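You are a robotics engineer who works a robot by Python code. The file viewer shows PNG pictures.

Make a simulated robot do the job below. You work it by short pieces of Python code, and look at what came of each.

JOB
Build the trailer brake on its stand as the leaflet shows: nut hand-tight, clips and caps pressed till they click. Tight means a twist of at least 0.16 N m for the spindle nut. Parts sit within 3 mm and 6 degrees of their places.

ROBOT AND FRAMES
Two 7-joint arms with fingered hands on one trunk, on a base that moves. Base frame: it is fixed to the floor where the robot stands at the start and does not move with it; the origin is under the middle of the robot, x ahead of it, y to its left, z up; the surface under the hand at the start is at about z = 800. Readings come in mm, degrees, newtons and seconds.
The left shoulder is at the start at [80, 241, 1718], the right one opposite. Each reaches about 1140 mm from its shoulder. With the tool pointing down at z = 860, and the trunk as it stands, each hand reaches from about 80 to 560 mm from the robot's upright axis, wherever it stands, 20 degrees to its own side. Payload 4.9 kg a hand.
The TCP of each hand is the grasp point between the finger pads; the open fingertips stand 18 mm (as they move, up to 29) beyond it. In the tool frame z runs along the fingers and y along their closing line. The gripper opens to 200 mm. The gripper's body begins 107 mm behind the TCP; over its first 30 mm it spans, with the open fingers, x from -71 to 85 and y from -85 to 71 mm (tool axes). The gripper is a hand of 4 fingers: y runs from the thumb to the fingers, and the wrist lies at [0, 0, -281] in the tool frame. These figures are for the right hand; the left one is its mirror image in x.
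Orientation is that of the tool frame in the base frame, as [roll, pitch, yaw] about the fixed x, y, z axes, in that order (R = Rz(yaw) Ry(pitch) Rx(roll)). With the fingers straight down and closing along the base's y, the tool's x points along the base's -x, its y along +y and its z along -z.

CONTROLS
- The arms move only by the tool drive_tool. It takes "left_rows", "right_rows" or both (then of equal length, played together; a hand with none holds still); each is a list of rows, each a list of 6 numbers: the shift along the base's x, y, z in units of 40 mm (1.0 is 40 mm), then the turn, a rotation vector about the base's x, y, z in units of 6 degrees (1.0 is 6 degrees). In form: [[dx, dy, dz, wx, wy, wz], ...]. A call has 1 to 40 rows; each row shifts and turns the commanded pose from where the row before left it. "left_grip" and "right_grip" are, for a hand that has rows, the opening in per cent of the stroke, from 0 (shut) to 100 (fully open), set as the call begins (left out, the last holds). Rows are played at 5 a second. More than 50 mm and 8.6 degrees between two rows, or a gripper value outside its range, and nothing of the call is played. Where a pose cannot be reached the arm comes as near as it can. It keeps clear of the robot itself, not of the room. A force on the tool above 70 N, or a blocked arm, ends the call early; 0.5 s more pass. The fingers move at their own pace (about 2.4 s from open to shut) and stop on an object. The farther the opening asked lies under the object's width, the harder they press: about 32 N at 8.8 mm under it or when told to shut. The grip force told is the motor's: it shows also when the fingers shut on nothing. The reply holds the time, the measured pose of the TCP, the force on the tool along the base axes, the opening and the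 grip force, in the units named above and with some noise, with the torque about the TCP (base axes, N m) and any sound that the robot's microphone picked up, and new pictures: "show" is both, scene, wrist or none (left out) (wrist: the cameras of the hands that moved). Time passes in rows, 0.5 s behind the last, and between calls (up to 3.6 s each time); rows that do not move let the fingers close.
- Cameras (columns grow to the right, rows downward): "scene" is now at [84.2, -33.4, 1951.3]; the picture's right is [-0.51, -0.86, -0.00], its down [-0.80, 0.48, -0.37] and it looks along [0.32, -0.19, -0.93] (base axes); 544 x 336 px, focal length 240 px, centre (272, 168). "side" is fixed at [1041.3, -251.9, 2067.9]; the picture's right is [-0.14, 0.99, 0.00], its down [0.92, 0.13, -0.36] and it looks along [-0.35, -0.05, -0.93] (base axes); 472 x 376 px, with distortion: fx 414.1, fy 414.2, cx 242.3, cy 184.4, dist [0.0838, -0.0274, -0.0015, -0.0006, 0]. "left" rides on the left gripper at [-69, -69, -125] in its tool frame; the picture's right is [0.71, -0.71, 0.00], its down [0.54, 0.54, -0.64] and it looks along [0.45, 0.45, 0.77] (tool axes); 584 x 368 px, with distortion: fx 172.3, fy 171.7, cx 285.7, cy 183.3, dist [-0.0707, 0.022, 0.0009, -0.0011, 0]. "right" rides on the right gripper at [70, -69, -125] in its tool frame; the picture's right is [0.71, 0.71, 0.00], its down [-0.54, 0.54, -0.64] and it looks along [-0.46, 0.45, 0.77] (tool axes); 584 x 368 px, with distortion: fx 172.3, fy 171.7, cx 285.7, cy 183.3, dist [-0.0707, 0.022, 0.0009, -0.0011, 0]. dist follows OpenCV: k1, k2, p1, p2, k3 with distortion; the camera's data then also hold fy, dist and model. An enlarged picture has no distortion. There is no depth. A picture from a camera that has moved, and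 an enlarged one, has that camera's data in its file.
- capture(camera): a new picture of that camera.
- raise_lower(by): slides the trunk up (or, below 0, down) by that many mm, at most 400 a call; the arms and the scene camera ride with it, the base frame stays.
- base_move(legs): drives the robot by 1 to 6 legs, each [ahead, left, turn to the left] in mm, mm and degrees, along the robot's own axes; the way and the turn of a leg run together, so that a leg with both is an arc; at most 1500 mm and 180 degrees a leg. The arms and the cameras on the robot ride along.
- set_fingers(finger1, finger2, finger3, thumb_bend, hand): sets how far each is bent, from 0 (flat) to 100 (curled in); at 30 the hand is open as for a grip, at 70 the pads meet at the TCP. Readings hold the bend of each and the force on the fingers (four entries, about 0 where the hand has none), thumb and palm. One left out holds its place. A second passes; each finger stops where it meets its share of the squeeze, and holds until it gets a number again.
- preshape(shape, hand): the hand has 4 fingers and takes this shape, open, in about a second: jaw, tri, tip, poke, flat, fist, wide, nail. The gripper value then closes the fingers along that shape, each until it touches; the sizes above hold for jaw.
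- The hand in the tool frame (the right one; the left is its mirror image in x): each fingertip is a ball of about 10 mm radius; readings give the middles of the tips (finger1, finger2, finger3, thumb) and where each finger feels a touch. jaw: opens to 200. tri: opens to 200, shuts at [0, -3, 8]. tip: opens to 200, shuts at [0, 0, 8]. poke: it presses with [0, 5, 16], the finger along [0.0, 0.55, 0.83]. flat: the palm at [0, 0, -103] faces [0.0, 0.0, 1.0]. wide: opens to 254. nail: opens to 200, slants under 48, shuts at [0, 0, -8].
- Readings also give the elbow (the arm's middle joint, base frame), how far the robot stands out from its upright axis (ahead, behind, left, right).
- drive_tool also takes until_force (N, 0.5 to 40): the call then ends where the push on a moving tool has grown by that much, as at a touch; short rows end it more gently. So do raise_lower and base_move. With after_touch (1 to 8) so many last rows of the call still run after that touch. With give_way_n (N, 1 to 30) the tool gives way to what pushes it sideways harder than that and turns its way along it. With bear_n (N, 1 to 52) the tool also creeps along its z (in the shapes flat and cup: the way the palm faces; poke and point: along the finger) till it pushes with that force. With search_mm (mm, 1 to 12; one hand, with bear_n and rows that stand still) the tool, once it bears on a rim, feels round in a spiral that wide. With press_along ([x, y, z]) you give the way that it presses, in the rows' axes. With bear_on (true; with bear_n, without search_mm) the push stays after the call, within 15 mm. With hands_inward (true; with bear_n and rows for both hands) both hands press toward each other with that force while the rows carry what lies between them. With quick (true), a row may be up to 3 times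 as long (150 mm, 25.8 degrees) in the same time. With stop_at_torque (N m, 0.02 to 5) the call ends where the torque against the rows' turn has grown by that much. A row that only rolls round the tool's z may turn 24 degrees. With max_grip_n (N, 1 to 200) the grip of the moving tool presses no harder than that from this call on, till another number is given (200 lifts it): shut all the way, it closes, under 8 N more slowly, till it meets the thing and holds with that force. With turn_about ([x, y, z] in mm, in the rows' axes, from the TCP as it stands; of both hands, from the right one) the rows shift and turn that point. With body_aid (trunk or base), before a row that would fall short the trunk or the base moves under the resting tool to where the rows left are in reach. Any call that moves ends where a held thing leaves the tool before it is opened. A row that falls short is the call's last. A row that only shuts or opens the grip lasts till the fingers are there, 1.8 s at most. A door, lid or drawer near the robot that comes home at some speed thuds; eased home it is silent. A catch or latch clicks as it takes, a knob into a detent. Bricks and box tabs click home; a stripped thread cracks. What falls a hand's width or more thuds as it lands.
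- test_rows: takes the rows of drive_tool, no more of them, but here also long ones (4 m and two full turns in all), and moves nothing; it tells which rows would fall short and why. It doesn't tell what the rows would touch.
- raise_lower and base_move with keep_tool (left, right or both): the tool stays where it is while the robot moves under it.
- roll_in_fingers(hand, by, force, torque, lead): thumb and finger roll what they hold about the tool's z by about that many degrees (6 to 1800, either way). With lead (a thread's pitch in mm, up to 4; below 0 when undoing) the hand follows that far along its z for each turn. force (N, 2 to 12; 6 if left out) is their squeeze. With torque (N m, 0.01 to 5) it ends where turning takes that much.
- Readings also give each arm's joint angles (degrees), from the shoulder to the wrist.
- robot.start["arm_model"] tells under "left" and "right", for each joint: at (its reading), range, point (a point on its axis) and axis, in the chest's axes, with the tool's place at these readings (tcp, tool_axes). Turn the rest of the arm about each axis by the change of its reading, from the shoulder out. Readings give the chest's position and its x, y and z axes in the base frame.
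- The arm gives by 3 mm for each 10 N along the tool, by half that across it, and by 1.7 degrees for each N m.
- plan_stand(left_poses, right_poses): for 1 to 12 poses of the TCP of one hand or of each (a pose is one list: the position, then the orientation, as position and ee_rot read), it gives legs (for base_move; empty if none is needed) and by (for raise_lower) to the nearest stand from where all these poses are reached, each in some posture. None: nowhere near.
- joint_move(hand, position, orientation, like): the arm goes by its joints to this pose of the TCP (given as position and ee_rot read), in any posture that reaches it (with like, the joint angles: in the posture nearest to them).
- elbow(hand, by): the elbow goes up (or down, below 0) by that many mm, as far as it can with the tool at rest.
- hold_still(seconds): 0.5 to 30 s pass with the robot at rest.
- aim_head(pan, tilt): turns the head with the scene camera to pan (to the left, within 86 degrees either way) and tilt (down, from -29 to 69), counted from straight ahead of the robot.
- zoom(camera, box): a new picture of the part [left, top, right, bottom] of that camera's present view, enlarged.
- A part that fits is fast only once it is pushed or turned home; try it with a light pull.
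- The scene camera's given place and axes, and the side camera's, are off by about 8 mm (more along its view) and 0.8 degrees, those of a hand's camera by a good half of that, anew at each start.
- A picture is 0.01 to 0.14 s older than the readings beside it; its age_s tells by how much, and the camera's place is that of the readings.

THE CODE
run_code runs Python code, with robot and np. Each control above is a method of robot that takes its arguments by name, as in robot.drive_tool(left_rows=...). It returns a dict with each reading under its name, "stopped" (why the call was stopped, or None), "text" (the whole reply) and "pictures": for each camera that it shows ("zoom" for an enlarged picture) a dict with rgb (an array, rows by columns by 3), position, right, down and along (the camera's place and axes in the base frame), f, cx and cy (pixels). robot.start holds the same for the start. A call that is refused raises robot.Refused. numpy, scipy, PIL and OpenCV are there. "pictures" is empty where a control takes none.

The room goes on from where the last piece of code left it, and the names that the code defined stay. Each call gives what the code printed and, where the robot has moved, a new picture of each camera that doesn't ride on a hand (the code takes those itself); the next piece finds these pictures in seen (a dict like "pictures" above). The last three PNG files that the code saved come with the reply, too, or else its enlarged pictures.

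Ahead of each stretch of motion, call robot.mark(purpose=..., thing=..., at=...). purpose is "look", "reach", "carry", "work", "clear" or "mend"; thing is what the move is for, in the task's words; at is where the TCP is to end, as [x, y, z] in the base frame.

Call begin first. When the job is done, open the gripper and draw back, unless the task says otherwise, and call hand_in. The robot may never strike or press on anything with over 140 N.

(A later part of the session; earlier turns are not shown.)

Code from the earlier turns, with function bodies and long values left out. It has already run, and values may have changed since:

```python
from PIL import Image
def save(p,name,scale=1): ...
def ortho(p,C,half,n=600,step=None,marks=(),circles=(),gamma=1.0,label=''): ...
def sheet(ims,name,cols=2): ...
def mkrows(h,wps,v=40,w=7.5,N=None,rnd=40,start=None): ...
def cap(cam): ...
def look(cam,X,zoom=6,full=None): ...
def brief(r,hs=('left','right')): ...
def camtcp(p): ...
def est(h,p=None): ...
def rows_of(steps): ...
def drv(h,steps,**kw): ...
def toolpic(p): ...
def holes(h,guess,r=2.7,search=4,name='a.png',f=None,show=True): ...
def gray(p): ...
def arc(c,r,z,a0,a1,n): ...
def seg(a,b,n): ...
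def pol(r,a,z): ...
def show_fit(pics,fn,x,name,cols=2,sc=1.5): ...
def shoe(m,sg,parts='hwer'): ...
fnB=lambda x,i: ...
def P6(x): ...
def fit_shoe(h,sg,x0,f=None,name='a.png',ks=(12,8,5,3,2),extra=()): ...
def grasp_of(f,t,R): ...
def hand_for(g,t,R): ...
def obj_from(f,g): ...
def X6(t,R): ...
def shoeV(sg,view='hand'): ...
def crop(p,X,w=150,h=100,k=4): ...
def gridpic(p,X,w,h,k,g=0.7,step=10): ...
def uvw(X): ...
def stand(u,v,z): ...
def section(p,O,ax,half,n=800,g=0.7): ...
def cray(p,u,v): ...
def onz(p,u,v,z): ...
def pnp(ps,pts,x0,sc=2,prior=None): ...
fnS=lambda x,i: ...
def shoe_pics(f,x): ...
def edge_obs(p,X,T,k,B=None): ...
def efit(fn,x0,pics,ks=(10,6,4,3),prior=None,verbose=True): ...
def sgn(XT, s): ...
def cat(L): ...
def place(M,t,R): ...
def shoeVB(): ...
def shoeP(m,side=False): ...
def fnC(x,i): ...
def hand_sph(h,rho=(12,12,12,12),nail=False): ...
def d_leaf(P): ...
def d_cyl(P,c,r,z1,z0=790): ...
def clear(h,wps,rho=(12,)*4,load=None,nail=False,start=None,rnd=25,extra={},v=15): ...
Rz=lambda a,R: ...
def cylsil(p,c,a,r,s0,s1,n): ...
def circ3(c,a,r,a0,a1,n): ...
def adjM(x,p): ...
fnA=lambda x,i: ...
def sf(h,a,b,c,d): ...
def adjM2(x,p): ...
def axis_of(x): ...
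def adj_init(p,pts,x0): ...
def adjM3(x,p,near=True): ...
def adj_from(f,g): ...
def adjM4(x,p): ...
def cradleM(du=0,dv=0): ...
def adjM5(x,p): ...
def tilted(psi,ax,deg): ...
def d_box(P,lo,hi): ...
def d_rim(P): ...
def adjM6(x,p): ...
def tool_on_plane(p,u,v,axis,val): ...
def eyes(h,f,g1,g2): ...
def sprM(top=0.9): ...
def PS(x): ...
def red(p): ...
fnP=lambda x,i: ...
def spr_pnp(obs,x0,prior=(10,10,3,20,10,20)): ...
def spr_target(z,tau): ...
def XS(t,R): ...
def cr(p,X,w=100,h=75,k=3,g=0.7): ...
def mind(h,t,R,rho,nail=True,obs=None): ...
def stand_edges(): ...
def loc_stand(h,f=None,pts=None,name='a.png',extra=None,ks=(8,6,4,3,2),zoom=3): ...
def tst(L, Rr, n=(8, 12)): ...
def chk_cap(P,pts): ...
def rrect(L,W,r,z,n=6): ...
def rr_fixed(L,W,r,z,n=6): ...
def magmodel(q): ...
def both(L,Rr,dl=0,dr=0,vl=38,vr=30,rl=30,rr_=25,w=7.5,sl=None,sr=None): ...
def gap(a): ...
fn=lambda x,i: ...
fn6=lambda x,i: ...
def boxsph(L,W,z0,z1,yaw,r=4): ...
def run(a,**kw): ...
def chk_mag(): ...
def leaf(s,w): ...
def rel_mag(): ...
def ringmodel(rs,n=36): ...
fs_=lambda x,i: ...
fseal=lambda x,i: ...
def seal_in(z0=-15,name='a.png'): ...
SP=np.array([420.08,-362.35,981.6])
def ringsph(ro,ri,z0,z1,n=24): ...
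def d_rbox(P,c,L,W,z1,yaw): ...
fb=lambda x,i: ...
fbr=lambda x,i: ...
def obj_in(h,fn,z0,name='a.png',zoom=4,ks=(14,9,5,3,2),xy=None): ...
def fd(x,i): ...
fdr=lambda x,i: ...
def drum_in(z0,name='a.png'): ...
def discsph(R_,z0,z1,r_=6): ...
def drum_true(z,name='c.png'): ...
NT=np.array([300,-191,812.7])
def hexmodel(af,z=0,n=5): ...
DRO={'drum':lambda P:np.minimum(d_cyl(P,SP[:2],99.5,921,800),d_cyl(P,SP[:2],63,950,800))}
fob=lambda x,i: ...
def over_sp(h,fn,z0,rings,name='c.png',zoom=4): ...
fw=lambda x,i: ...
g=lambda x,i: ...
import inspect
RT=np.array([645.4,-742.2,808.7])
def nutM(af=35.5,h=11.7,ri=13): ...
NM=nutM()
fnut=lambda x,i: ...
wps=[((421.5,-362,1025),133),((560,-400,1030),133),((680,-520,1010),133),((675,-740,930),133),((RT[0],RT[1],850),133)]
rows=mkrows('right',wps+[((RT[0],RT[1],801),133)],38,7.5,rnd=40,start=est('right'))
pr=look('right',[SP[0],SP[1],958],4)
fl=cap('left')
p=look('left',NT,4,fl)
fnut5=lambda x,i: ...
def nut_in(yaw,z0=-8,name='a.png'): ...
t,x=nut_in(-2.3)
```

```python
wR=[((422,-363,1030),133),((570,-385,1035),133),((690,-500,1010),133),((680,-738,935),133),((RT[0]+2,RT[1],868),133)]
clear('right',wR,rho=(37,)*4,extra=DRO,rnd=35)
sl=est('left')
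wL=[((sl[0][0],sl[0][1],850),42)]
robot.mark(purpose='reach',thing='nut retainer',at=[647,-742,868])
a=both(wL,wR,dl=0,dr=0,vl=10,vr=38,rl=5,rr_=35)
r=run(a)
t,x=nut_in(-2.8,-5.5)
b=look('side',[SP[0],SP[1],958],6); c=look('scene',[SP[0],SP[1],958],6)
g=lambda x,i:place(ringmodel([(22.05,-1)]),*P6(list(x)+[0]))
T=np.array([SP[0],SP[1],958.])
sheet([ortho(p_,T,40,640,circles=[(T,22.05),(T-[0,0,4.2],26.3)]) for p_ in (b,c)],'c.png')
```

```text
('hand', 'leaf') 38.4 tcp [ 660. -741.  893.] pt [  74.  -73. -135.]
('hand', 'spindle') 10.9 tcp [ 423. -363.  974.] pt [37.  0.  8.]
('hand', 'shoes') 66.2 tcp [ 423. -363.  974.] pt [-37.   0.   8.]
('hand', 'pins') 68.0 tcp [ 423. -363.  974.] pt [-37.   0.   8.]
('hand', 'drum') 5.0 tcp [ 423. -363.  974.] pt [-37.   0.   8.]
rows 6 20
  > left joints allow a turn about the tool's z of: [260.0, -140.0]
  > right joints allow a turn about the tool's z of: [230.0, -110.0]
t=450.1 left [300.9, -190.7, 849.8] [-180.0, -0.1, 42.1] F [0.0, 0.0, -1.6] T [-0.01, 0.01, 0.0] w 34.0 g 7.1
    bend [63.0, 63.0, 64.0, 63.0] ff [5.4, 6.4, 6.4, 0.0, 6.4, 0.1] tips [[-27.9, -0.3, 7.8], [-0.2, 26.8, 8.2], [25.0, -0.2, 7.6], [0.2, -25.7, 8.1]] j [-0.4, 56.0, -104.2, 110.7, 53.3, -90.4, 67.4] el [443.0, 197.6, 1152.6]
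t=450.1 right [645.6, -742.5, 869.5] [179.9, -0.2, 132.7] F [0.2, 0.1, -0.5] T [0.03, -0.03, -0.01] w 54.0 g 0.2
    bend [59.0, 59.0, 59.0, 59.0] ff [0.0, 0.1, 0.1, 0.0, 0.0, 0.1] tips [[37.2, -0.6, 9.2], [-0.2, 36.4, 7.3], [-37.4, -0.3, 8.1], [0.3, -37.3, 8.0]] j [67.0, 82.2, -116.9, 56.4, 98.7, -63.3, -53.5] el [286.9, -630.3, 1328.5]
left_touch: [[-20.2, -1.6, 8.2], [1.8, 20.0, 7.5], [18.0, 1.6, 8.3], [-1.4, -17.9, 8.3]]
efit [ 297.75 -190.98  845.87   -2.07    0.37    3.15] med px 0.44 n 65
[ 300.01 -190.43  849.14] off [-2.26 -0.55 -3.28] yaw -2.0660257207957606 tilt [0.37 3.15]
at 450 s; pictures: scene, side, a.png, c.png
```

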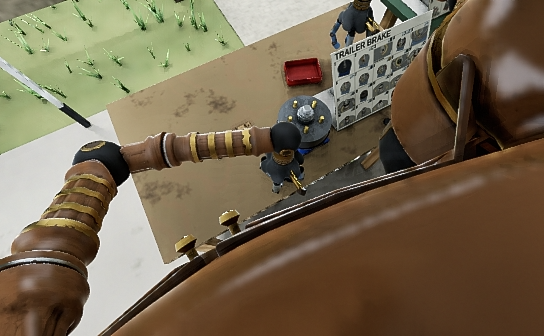

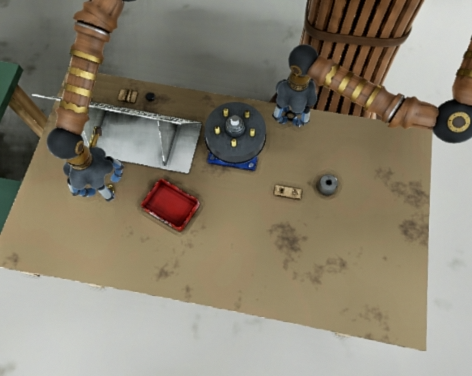

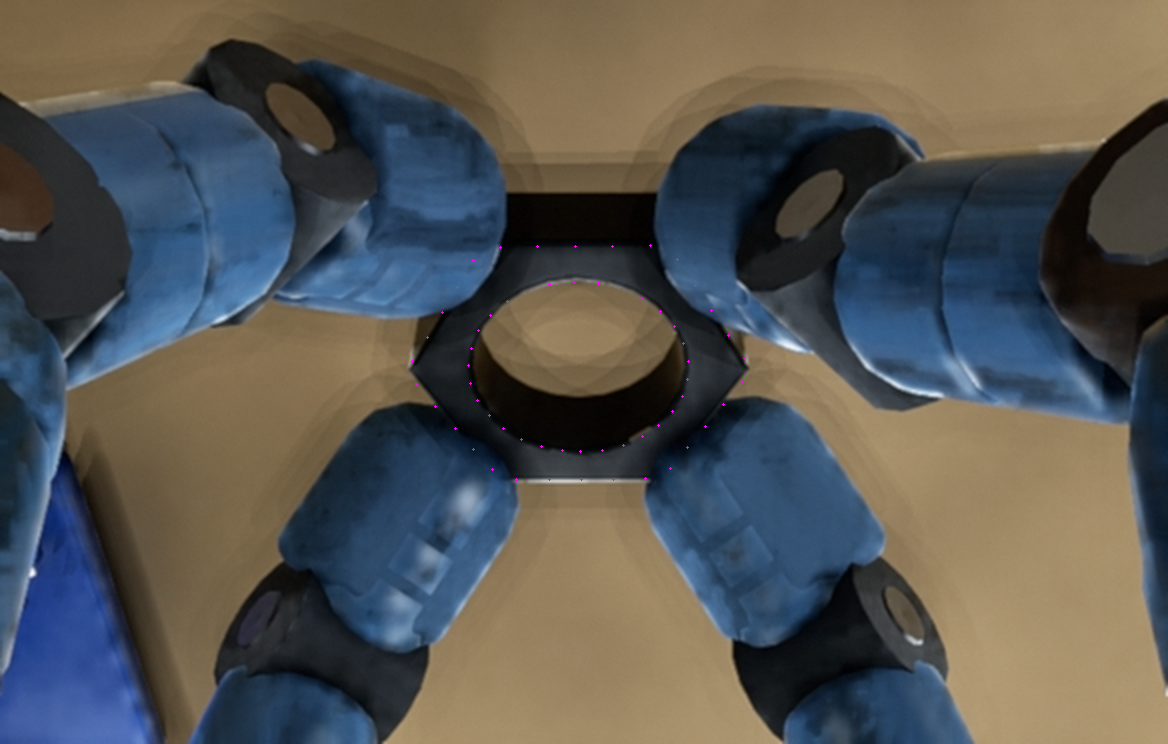

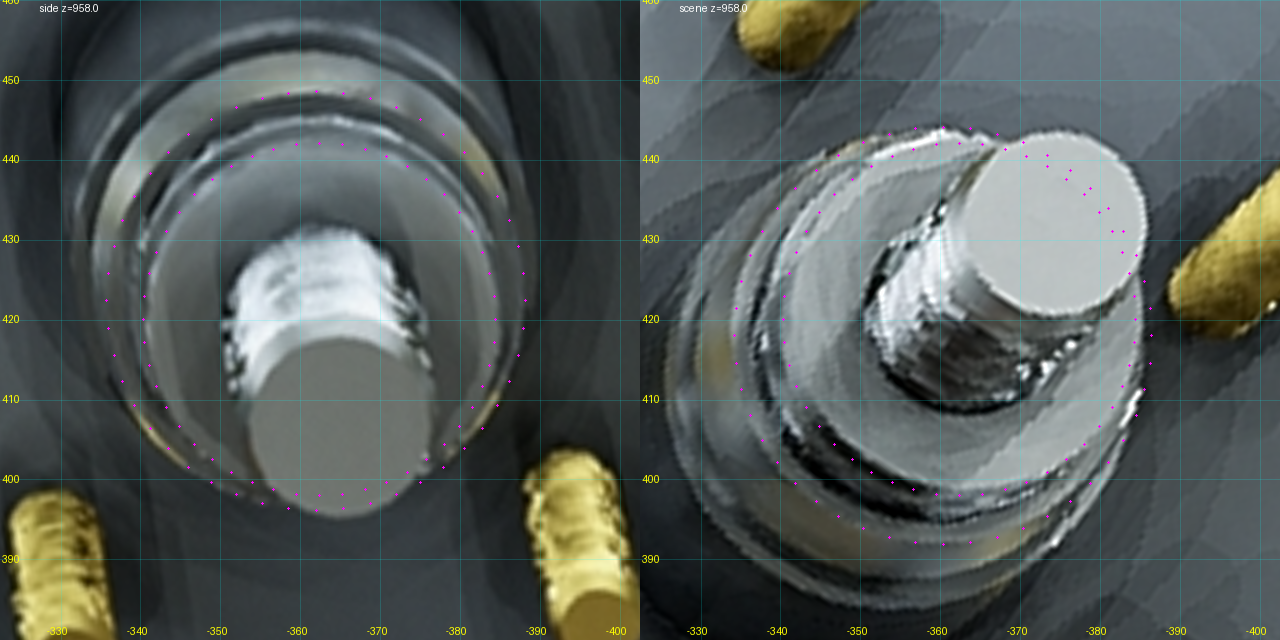

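```python
fr=cap('right'); t,R=camtcp(fr); pr=look('right',RT,5,fr); b=look('side',RT,6)
RTR=[(19.2,0),(12.9,0)]
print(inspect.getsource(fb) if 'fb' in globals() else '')
sheet([ortho(p_,RT,35,640,circles=[(RT,19.2),(RT,12.8),(RT-[0,0,8],19.2)]) for p_ in (pr,b)],'c.png'); save(pr,'b.png',2); print(t)
NUTS=ringsph(20.5,13,4,17)
wL=[((305,-195,960),60),((375,-295,1025),120),((SP[0],SP[1],1022),150),((SP[0],SP[1],1005),150)]
clear('left',wL,rho=(27,)*4,load=NUTS,extra=DRO,rnd=30)
rows=mkrows('left',wL,32,7.5,rnd=30,start=est('left')); print(len(rows))
print(robot.test_rows(left_rows=rows+[[0,0,-0.6,0,0,0]]+[[0,0,0,0,0,-10]]*5)['text'])
```

```text
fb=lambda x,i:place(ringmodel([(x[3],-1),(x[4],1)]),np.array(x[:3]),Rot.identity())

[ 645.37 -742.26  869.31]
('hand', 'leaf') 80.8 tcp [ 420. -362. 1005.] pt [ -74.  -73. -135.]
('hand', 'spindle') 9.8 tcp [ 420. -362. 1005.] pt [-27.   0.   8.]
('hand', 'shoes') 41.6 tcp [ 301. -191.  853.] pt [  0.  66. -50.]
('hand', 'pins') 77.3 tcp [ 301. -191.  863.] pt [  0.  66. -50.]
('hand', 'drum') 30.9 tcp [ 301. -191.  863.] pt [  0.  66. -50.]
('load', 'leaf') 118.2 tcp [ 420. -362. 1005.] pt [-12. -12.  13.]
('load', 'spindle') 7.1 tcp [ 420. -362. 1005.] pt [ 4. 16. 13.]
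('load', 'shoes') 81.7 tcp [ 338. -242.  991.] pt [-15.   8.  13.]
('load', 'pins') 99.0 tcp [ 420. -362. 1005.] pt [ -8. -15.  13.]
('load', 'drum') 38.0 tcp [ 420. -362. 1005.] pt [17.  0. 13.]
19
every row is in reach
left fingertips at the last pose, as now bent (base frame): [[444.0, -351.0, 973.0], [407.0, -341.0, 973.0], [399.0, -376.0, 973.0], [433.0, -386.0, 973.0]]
at 450 s; pictures: scene, side, c.png, b.png
```

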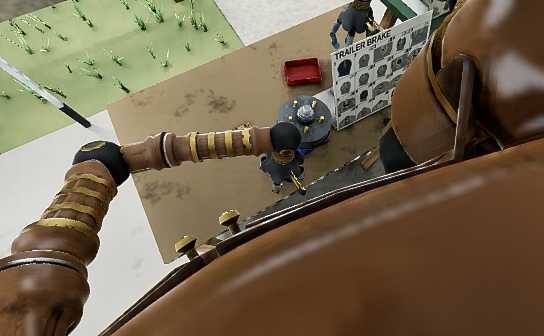

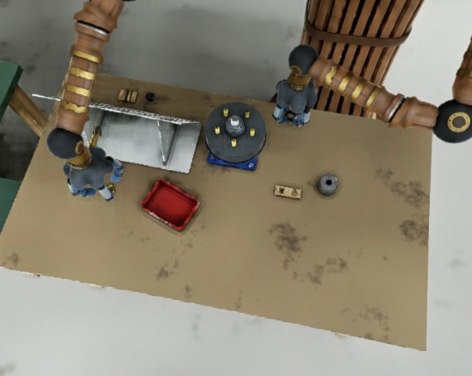

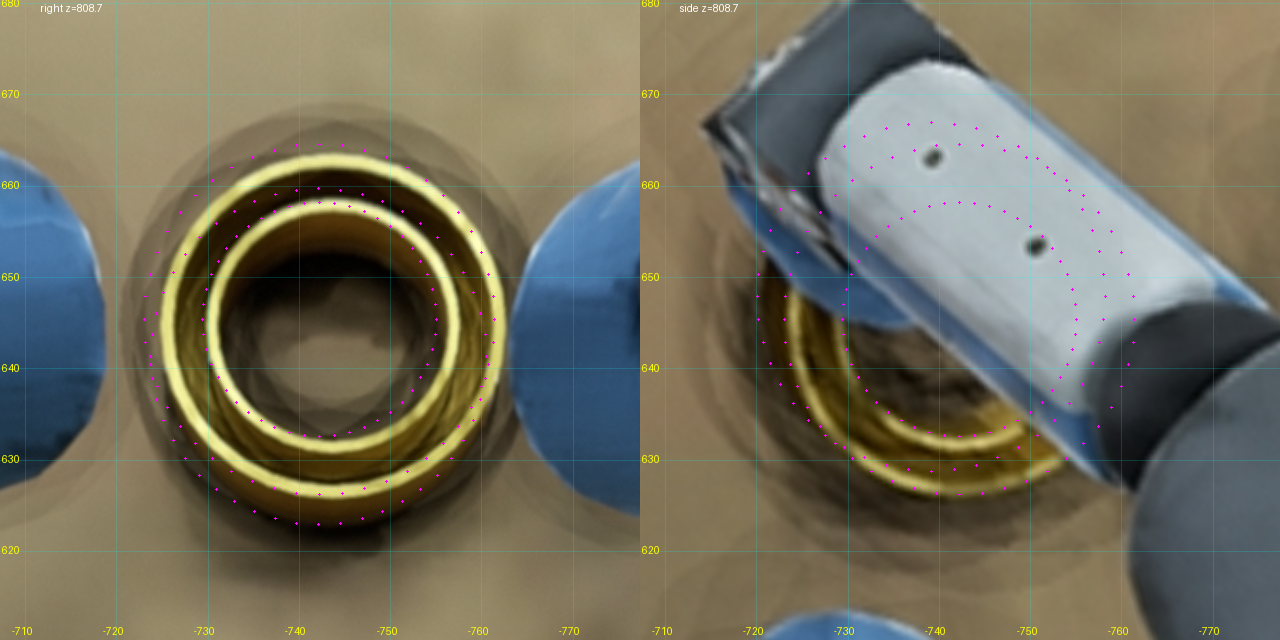

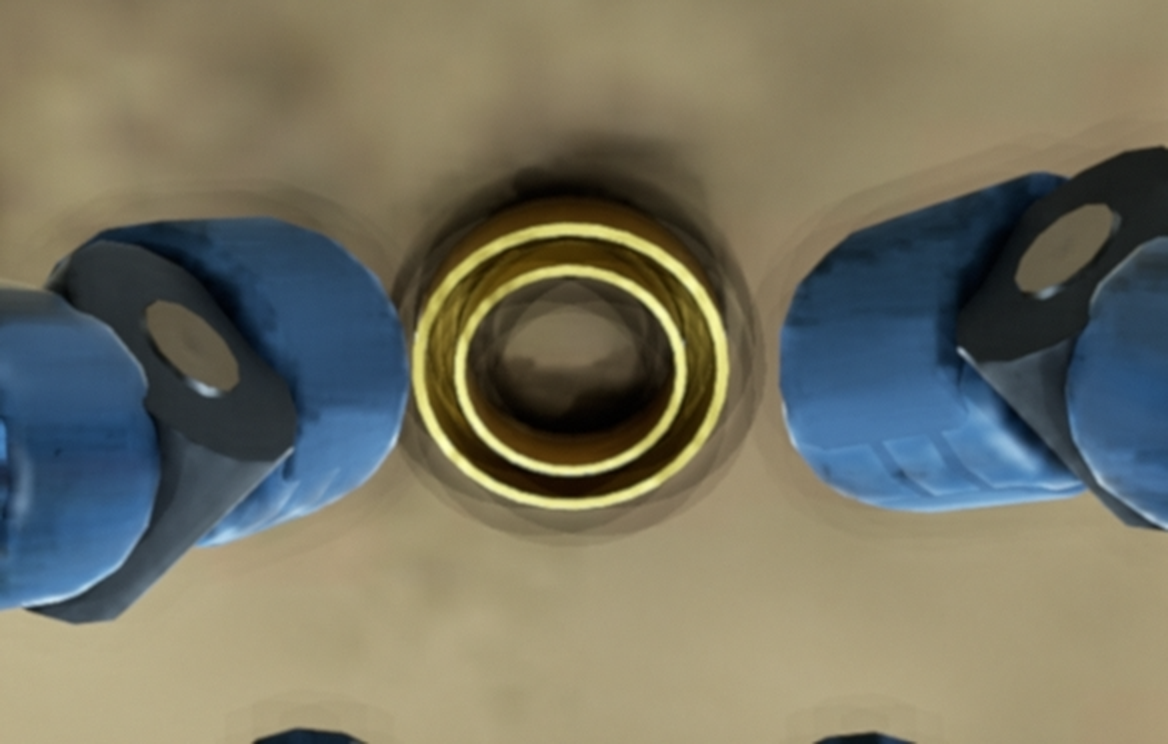

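```python
z=robot.zoom(camera='scene',box=[325,5,445,135])['pictures']['zoom']
Image.fromarray(z['rgb']).resize((1100,int(1100*z['rgb'].shape[0]/z['rgb'].shape[1])),Image.LANCZOS).save('b.png')
import glob,os
print([ (f,os.path.getsize(f)) for f in glob.glob('*.png')])
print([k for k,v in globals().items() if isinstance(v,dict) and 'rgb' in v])
```

```text
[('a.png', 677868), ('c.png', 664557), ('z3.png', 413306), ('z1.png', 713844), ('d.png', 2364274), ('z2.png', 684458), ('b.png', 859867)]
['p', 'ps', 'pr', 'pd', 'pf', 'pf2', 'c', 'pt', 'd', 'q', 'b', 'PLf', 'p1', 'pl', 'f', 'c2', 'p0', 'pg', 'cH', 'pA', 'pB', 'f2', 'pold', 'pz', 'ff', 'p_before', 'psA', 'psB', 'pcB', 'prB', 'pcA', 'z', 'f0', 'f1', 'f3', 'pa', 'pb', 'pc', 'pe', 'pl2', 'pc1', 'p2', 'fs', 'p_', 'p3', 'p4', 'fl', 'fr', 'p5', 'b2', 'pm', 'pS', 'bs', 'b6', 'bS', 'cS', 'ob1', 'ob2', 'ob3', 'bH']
at 450 s; pictures: b.png
```

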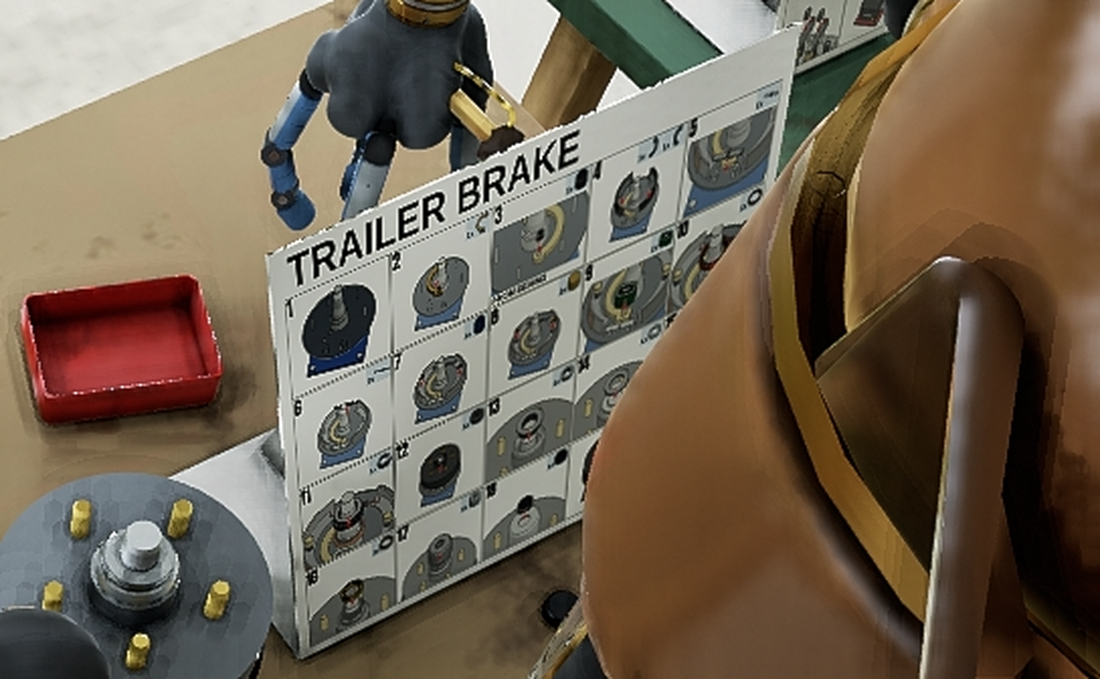

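```python
z=robot.zoom(camera='scene',box=[340,95,400,132])['pictures']['zoom']
print(z['rgb'].shape)
Image.fromarray(z['rgb']).resize((1400,int(1400*z['rgb'].shape[0]/z['rgb'].shape[1])),Image.LANCZOS).save('b.png')
for n in ('z1.png','z2.png','z3.png','d.png'): print(n,Image.open(n).size)
```

```text
(336, 544, 3)
z1.png (1200, 800)
z2.png (1168, 736)
z3.png (1000, 1000)
d.png (2176, 1344)
at 450 s; pictures: b.png
```

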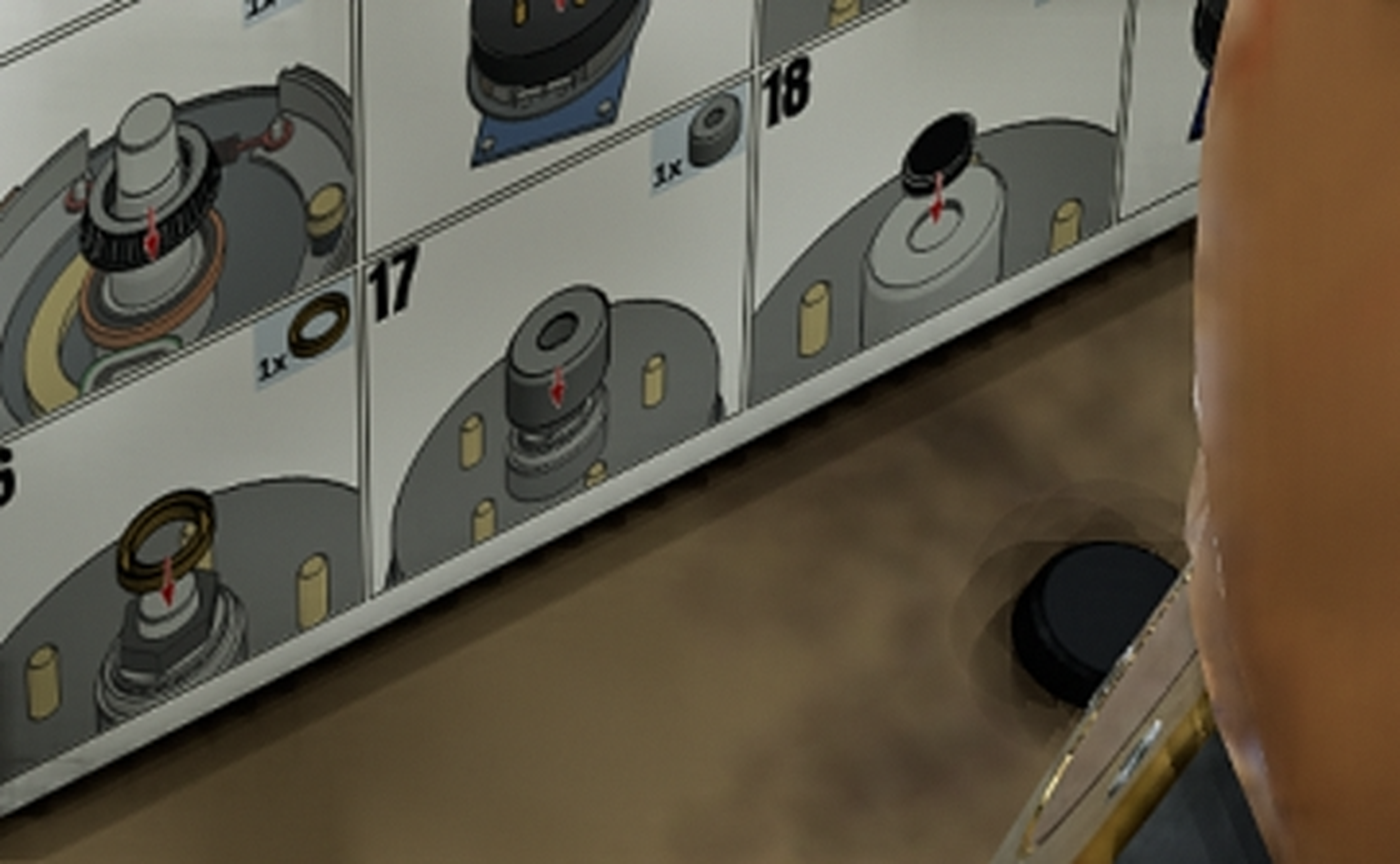

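```python
r=brief(robot.preshape(shape='nail',hand='right'),['right'])
robot.mark(purpose='carry',thing='spindle nut',at=[420,-362,1005])
RT=np.array([644.8,-743.5,809.3])
a=both(wL,[((RT[0],RT[1],826),133)],dl=0,dr=6,vl=32,vr=8,rl=30,rr_=5)
r=run(a,right_grip=24)
t,x=nut_in(-2.5+108,-5.5)
```

```text
t=451.0 right [646.1, -741.9, 869.1] [179.9, -0.2, 132.7] F [-0.6, -0.2, 1.6] T [0.02, 0.02, 0.0] w 189.0 g 0.1
    bend [0.0, 30.0, 13.0, 32.0] ff [0.1, 0.0, 0.0, 0.1, 0.0, 0.1] tips [[140.6, 0.2, -8.9], [-0.3, 109.8, 9.3], [-134.3, -0.1, -4.8], [-0.8, -108.9, 7.0]] j [66.9, 82.1, -116.8, 56.3, 98.7, -63.4, -53.5] el [289.1, -633.4, 1328.6]
rows 19 14
  > left joints allow a turn about the tool's z of: [330.0, -20.0]
  > right joints allow a turn about the tool's z of: [230.0, -110.0]
t=455.4 left [421.0, -362.6, 1005.4] [-179.9, 0.1, 149.6] F [-0.3, 0.6, -1.1] T [0.0, 0.0, 0.01] w 35.1 g 7.2
    bend [63.0, 64.0, 64.0, 63.0] ff [5.4, 6.3, 5.9, 0.0, 6.0, 0.1] tips [[-26.9, 0.2, 7.8], [-0.2, 26.9, 7.2], [25.6, 1.0, 6.7], [-0.4, -26.1, 8.1]] j [-21.6, 66.7, -77.6, 82.6, 64.7, -98.1, 159.3] el [453.2, 51.5, 1246.2]
t=455.4 right [645.4, -746.0, 826.1] [-179.8, 0.1, 132.8] F [1.4, -0.4, -0.5] T [-0.03, 0.01, -0.03] w 48.4 g 0.1
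    bend [0.0, 66.0, 0.0, 55.0] ff [0.0, 0.0, 0.0, 0.0, 0.1, 0.1] tips [[143.4, 0.2, -10.1], [0.0, 33.4, -8.0], [-146.2, 0.0, -13.6], [0.0, -34.0, -8.0]] j [65.0, 77.9, -117.0, 50.7, 97.3, -61.3, -55.9] el [295.2, -617.4, 1298.3]
left_touch: [[-19.9, -2.4, 7.9], [2.3, 19.1, 7.1], [17.8, 1.6, 6.8], [-2.4, -18.5, 7.9]]
efit [ 421.78 -363.44  996.47  102.57    2.07   -0.74] med px 0.36 n 65
[ 421.61 -364.02 1004.12] off [ 0.17  0.58 -7.65] yaw 102.57162386377591 tilt [ 2.07 -0.74]
at 455 s; pictures: scene, side, a.png
```

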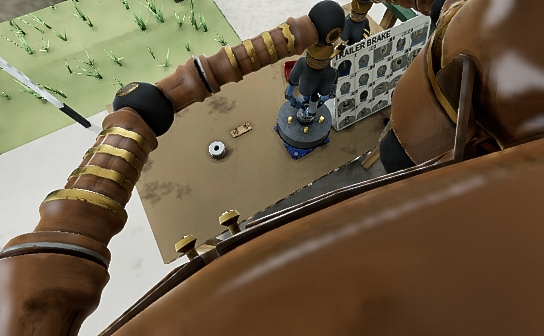

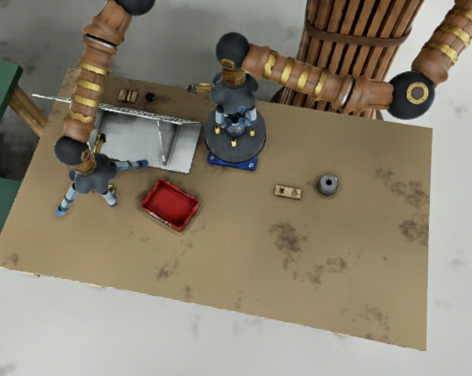

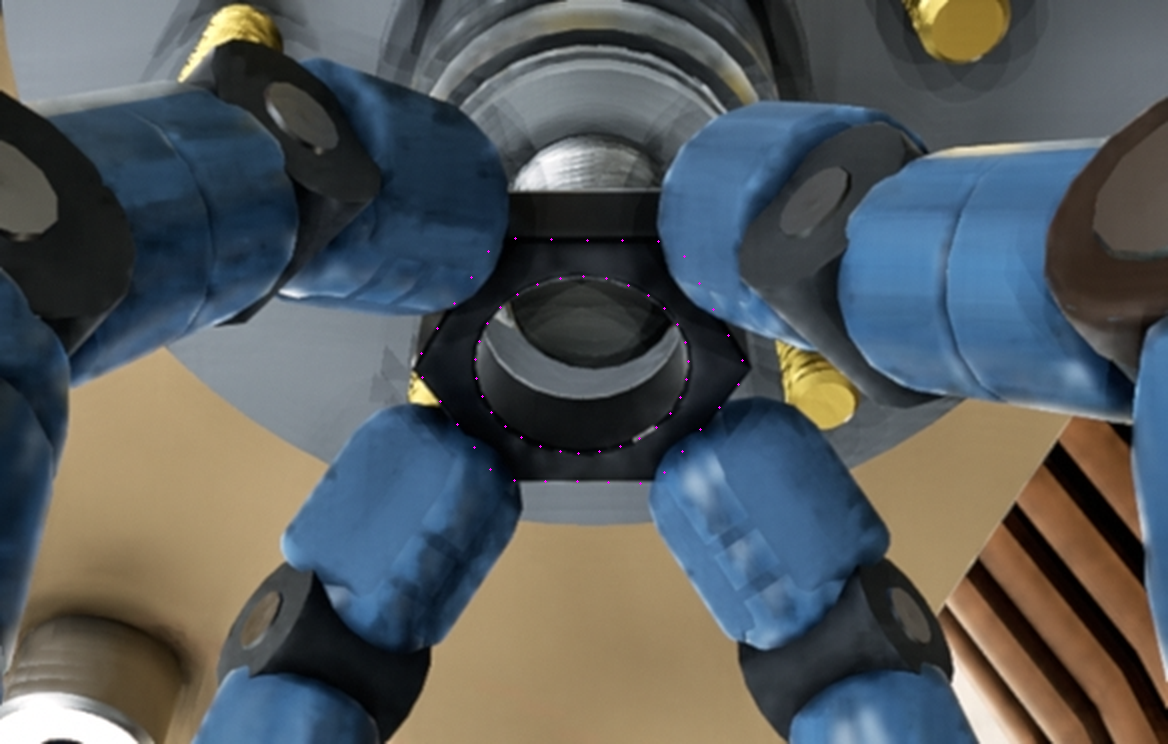

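```python
def nut_sp(zg,yaw,name='c.png',xy=None):
    b=look('side',[SP[0],SP[1],zg],6); c=look('scene',[SP[0],SP[1],zg],6)
    xy=SP[:2] if xy is None else xy
    x=efit(fnut,[xy[0],xy[1],zg,yaw],[b,c],ks=(10,6,4,2),prior=[3,3,2,4])
    print('off',x[:2]-SP[:2],'top',x[2],'yaw',x[3])
    T=np.array([SP[0],SP[1],x[2]]); H=fnut([SP[0],SP[1],x[2],x[3]],0)[0]
    ims=[]
    for p_ in (b,c):
        ims.append(ortho(p_,T,32,640,circles=[(T,13)],marks=[T+[20.5*np.cos(a),20.5*np.sin(a),0] for a in np.radians(x[3]+30+60*np.arange(6))]))
    sheet(ims,name); return x
xn=nut_sp(997.5,104,xy=[421.5,-363])
```

```text
efit [ 421.82 -362.65  997.88  106.29] med px 0.31 n 114
off [ 1.74 -0.3 ] top 997.8773905258404 yaw 106.28573221875807
at 455 s; pictures: c.png
```

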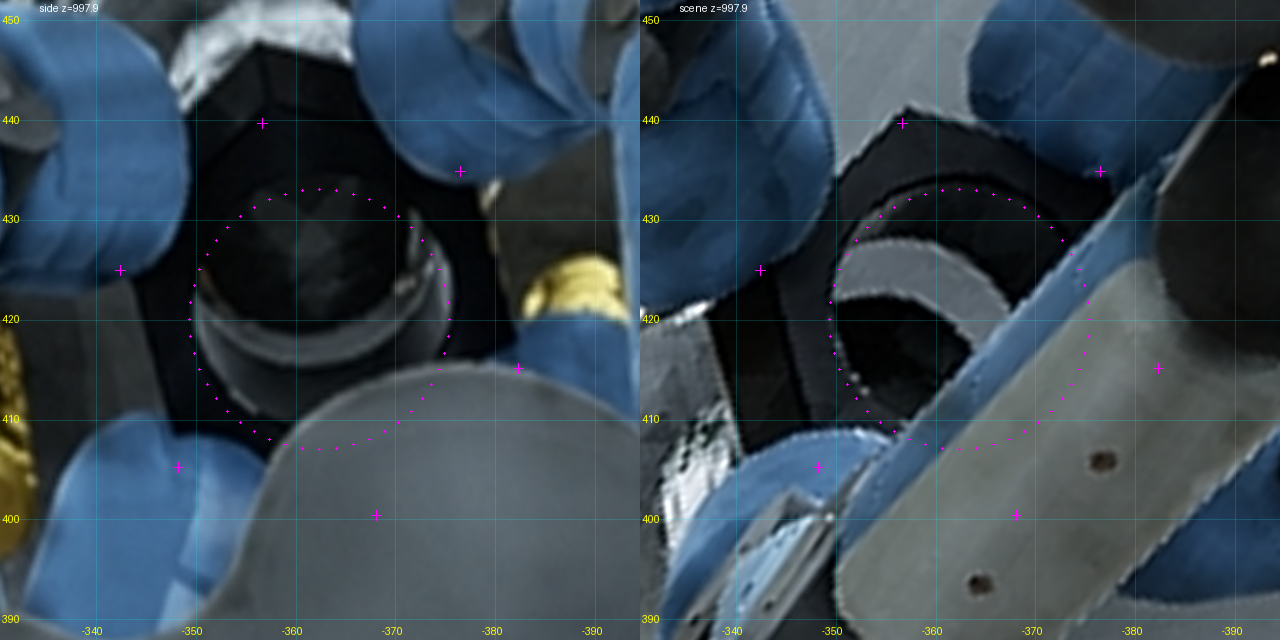

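```python
r=drv('left',[[-1.1,0.3,-2],[-0.6,0.15,-1.5]],until_force=3)
xn=nut_sp(994.4,106)
t,x=nut_in(104,-6.5)
```

```text
> left joints allow a turn about the tool's z of: [330.0, -20.0]
t=456.1 left [419.1, -364.0, 1001.1] [180.0, 0.0, 149.6] F [-0.4, 0.6, 0.6] T [0.02, -0.02, 0.0] w 34.9 g 6.8
    bend [63.0, 64.0, 64.0, 63.0] ff [5.5, 6.3, 5.9, 0.0, 6.2, 0.0] tips [[-26.9, 0.2, 7.8], [-0.2, 26.9, 7.2], [25.6, 1.0, 6.7], [-0.4, -26.1, 8.1]] j [-21.8, 66.5, -77.7, 82.4, 64.5, -98.0, 159.3] el [449.3, 51.2, 1242.7]
left_touch: [[-19.6, -2.0, 8.3], [1.7, 19.2, 6.9], [18.5, 2.3, 6.0], [-1.5, -19.1, 8.2]]
efit [ 419.81 -363.28  994.39  107.9 ] med px 0.45 n 112
off [-0.27 -0.93] top 994.387348894831 yaw 107.89709986602733
efit [ 419.09 -363.43  992.94  101.41    3.06   -0.66] med px 0.37 n 65
[ 419.01 -364.28 1000.84] off [ 0.08  0.85 -7.9 ] yaw 101.40900974435895 tilt [ 3.06 -0.66]
at 456 s; pictures: scene, side, c.png, a.png
```

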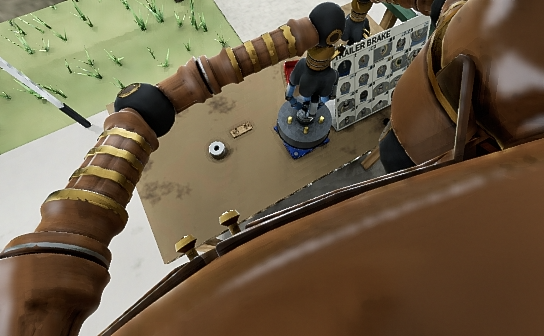

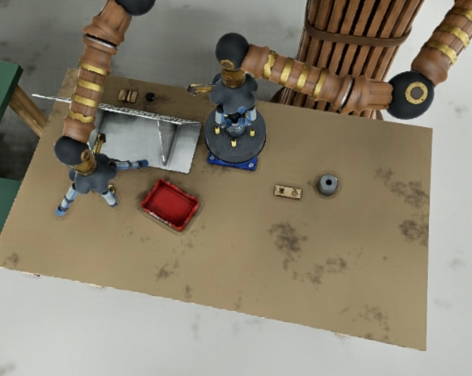

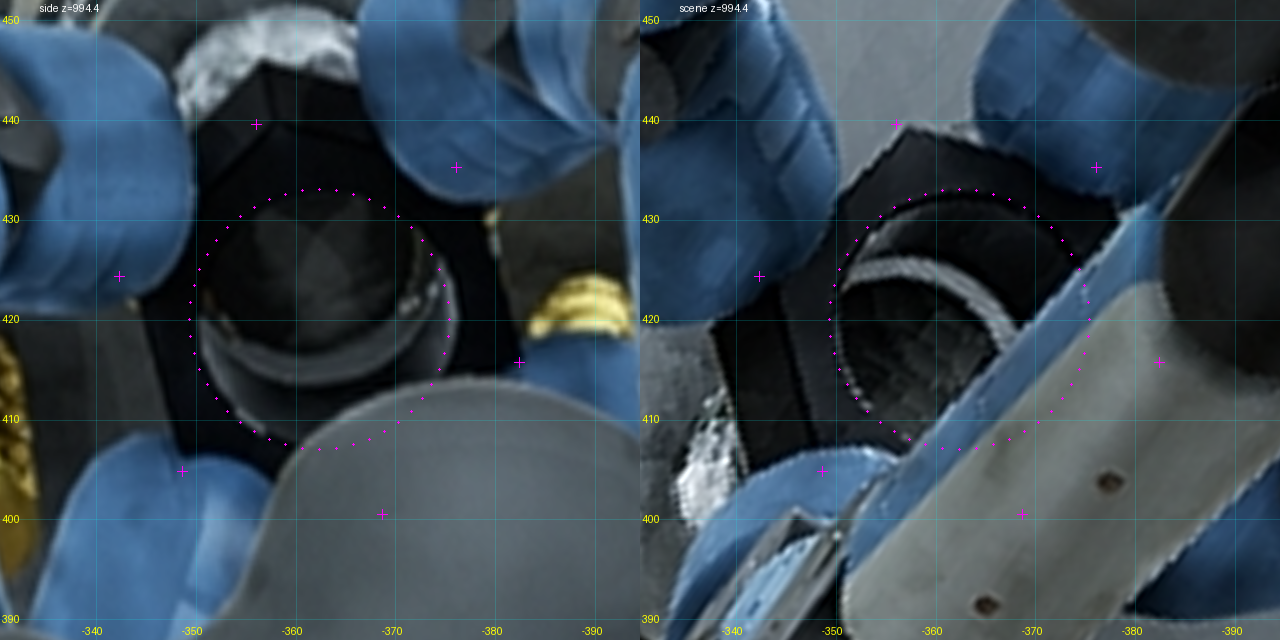

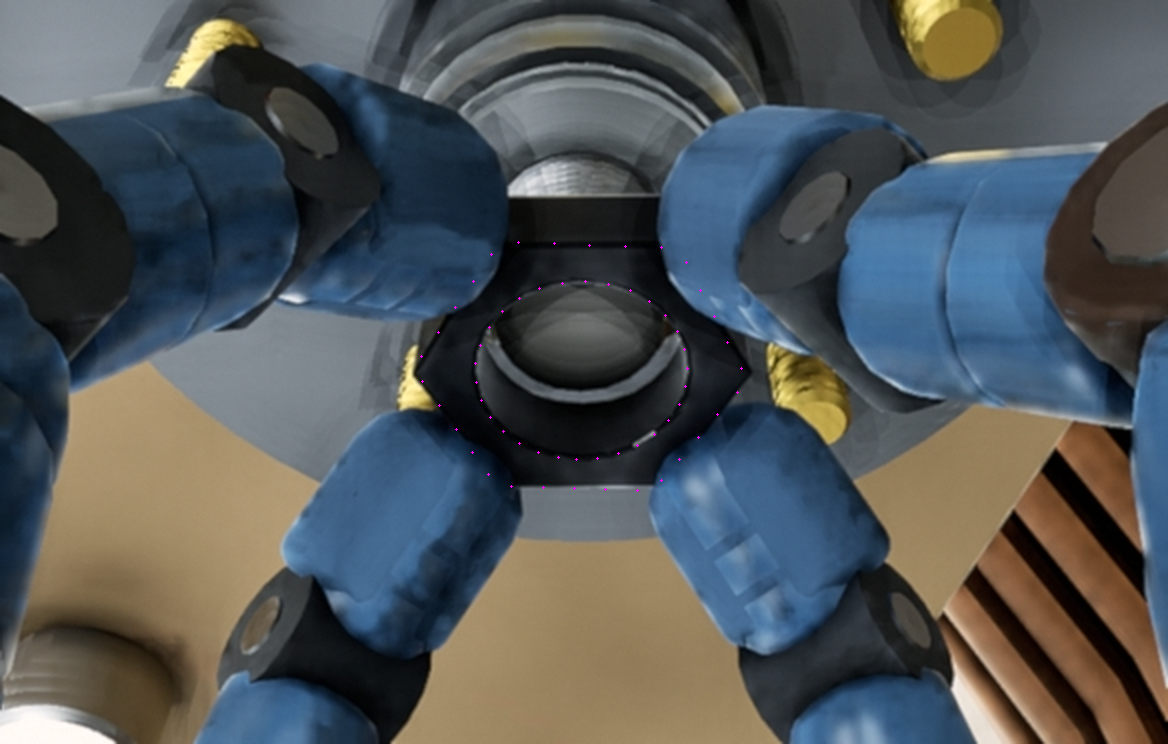

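```python
r=drv('left',[[0.35,0.8,-0.7],[0,0,-1.2],[0,0,-1.3],[0,0,-1.5],[0,0,-2],[0,0,-2],[0,0,-2],[0,0,-2],[0,0,-2],[0,0,-2],[0,0,-2],[0,0,-2],[0,0,-2],[0,0,-2]],until_force=3)
t,x=nut_in(104,-6.5)
xn=nut_sp(t[2]-6.5,106)
```

```text
STOPPED: stopped in row 11 (left hand): the force on the tool changed by as much as was asked; the commanded pose now lies on the row's line, as far along as the tool got
  > left joints allow a turn about the tool's z of: [330.0, -30.0]
  > stopped in row 11 (left hand): the force on the tool changed by as much as was asked; the commanded pose now lies on the row's line, as far along as the tool got
t=458.8 left [418.9, -362.3, 986.6] [-179.9, 0.2, 150.1] F [-0.4, -2.0, -0.1] T [-0.08, -0.02, 0.04] w 35.0 g 6.8
    bend [63.0, 64.0, 64.0, 63.0] ff [6.0, 5.4, 5.1, 0.0, 7.5, 0.0] tips [[-27.5, -1.1, 6.8], [-0.2, 26.9, 7.2], [24.8, 0.2, 6.3], [-0.4, -26.1, 8.1]] j [-21.6, 65.3, -78.0, 82.0, 63.4, -97.2, 159.3] el [446.5, 53.7, 1233.8]
left_touch: [[-20.4, -3.2, 6.9], [2.0, 19.1, 7.2], [18.0, 2.0, 6.5], [-2.5, -19.4, 8.0]]
efit [ 418.45 -362.1   979.97  105.06   -0.89   -0.05] med px 0.28 n 65
[ 418.22 -361.98  986.74] off [ 0.23 -0.12 -6.77] yaw 105.06470802715339 tilt [-0.89 -0.05]
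efit [ 419.86 -362.59  979.16  103.48] med px 0.47 n 112
off [-0.22 -0.24] top 979.1560157938948 yaw 103.47654768584887
at 459 s; pictures: scene, side, a.png, c.png
```

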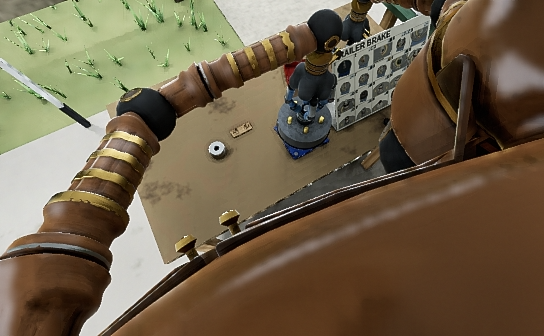

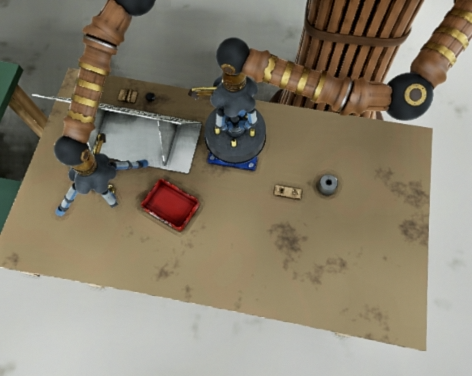

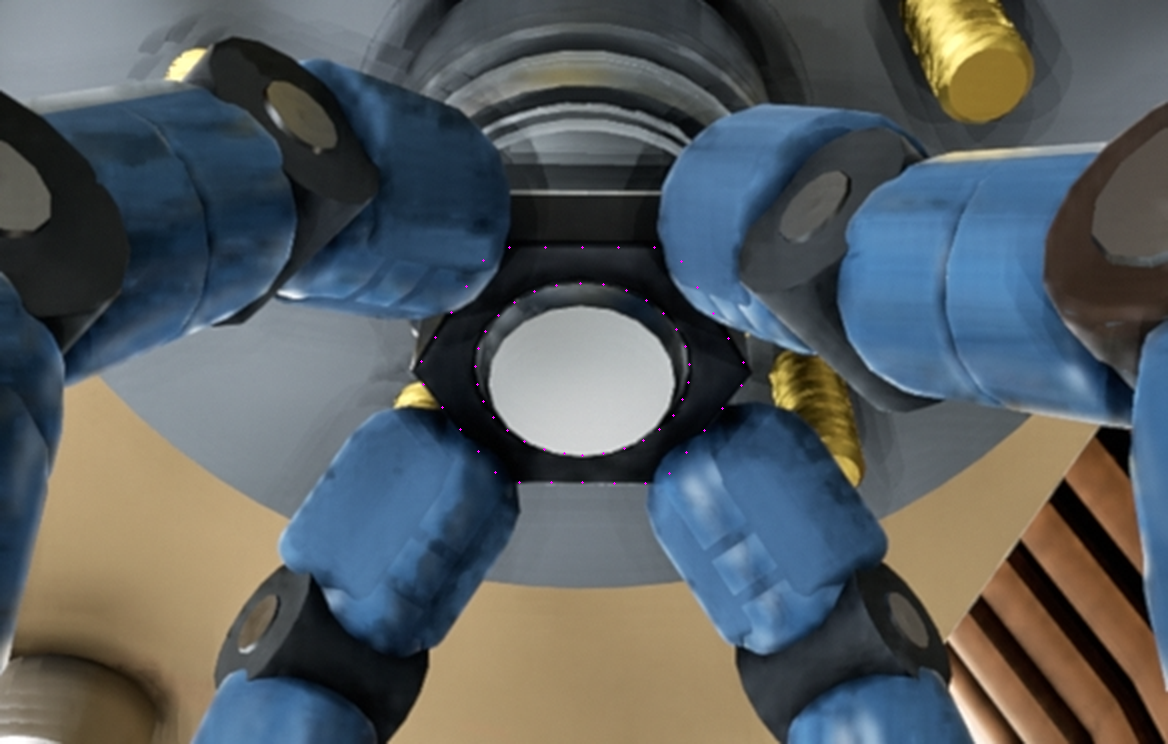

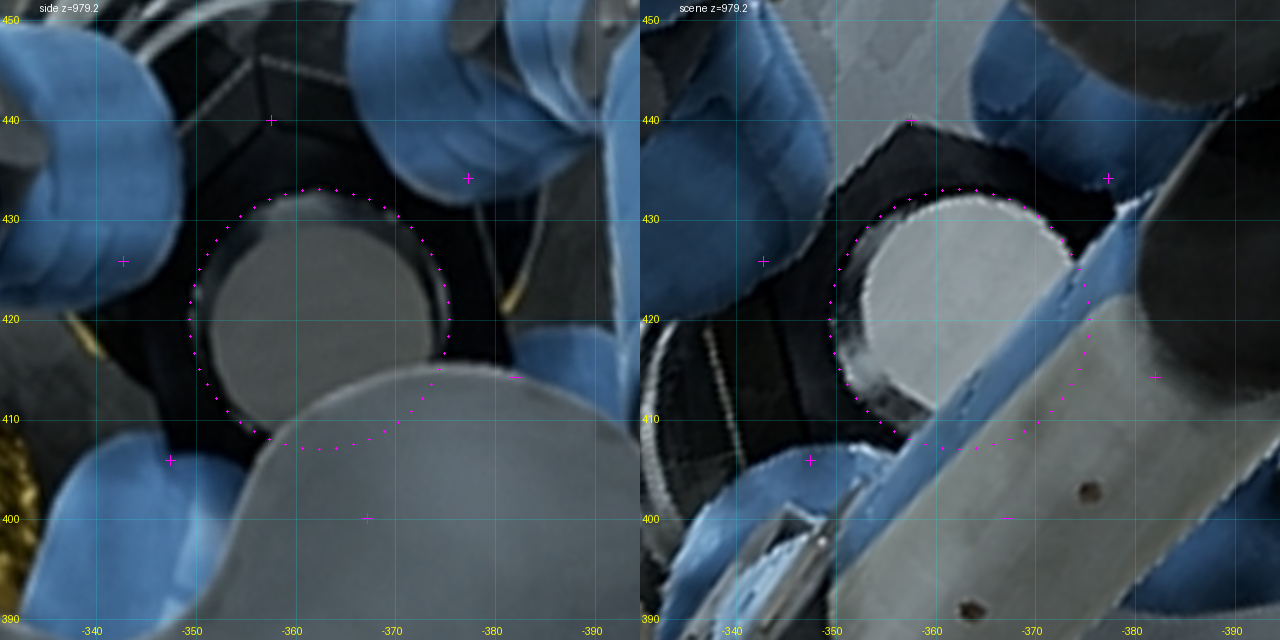

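```python
robot.mark(purpose='work',thing='spindle nut',at=[419.5,-362.4,977])
r=drv('left',[[0,-0.4,0]]+[[0,0,0]]*5,bear_n=3)
t,x=nut_in(104,-6.5)
xn=nut_sp(t[2]-7,104)
```

```text
> left joints allow a turn about the tool's z of: [330.0, -30.0]
t=460.2 left [418.9, -362.4, 986.3] [-179.9, 0.2, 150.1] F [-1.4, -2.2, 2.1] T [-0.05, 0.03, 0.02] w 35.0 g 7.3
    bend [63.0, 64.0, 64.0, 63.0] ff [6.2, 6.0, 5.6, 0.0, 8.1, 0.1] tips [[-27.5, -1.1, 6.8], [-0.2, 26.9, 7.2], [24.8, 0.2, 6.3], [-0.4, -26.1, 8.1]] j [-21.6, 65.2, -78.0, 81.9, 63.3, -97.2, 159.2] el [446.9, 57.1, 1231.2]
left_touch: [[-19.8, -2.8, 6.9], [2.6, 18.4, 6.5], [18.3, 3.0, 7.4], [-1.5, -18.3, 8.1]]
efit [ 418.48 -357.7   976.14  100.66   -7.02    2.73] med px 0.47 n 60
[ 418.12 -362.08  986.44] off [  0.36   4.38 -10.29] yaw 100.65862427633604 tilt [-7.02  2.73]
efit [ 419.75 -362.71  978.91  111.18] med px 0.51 n 108
off [-0.33 -0.36] top 978.9106800215579 yaw 111.18078740979735
at 460 s; pictures: scene, side, a.png, c.png
```

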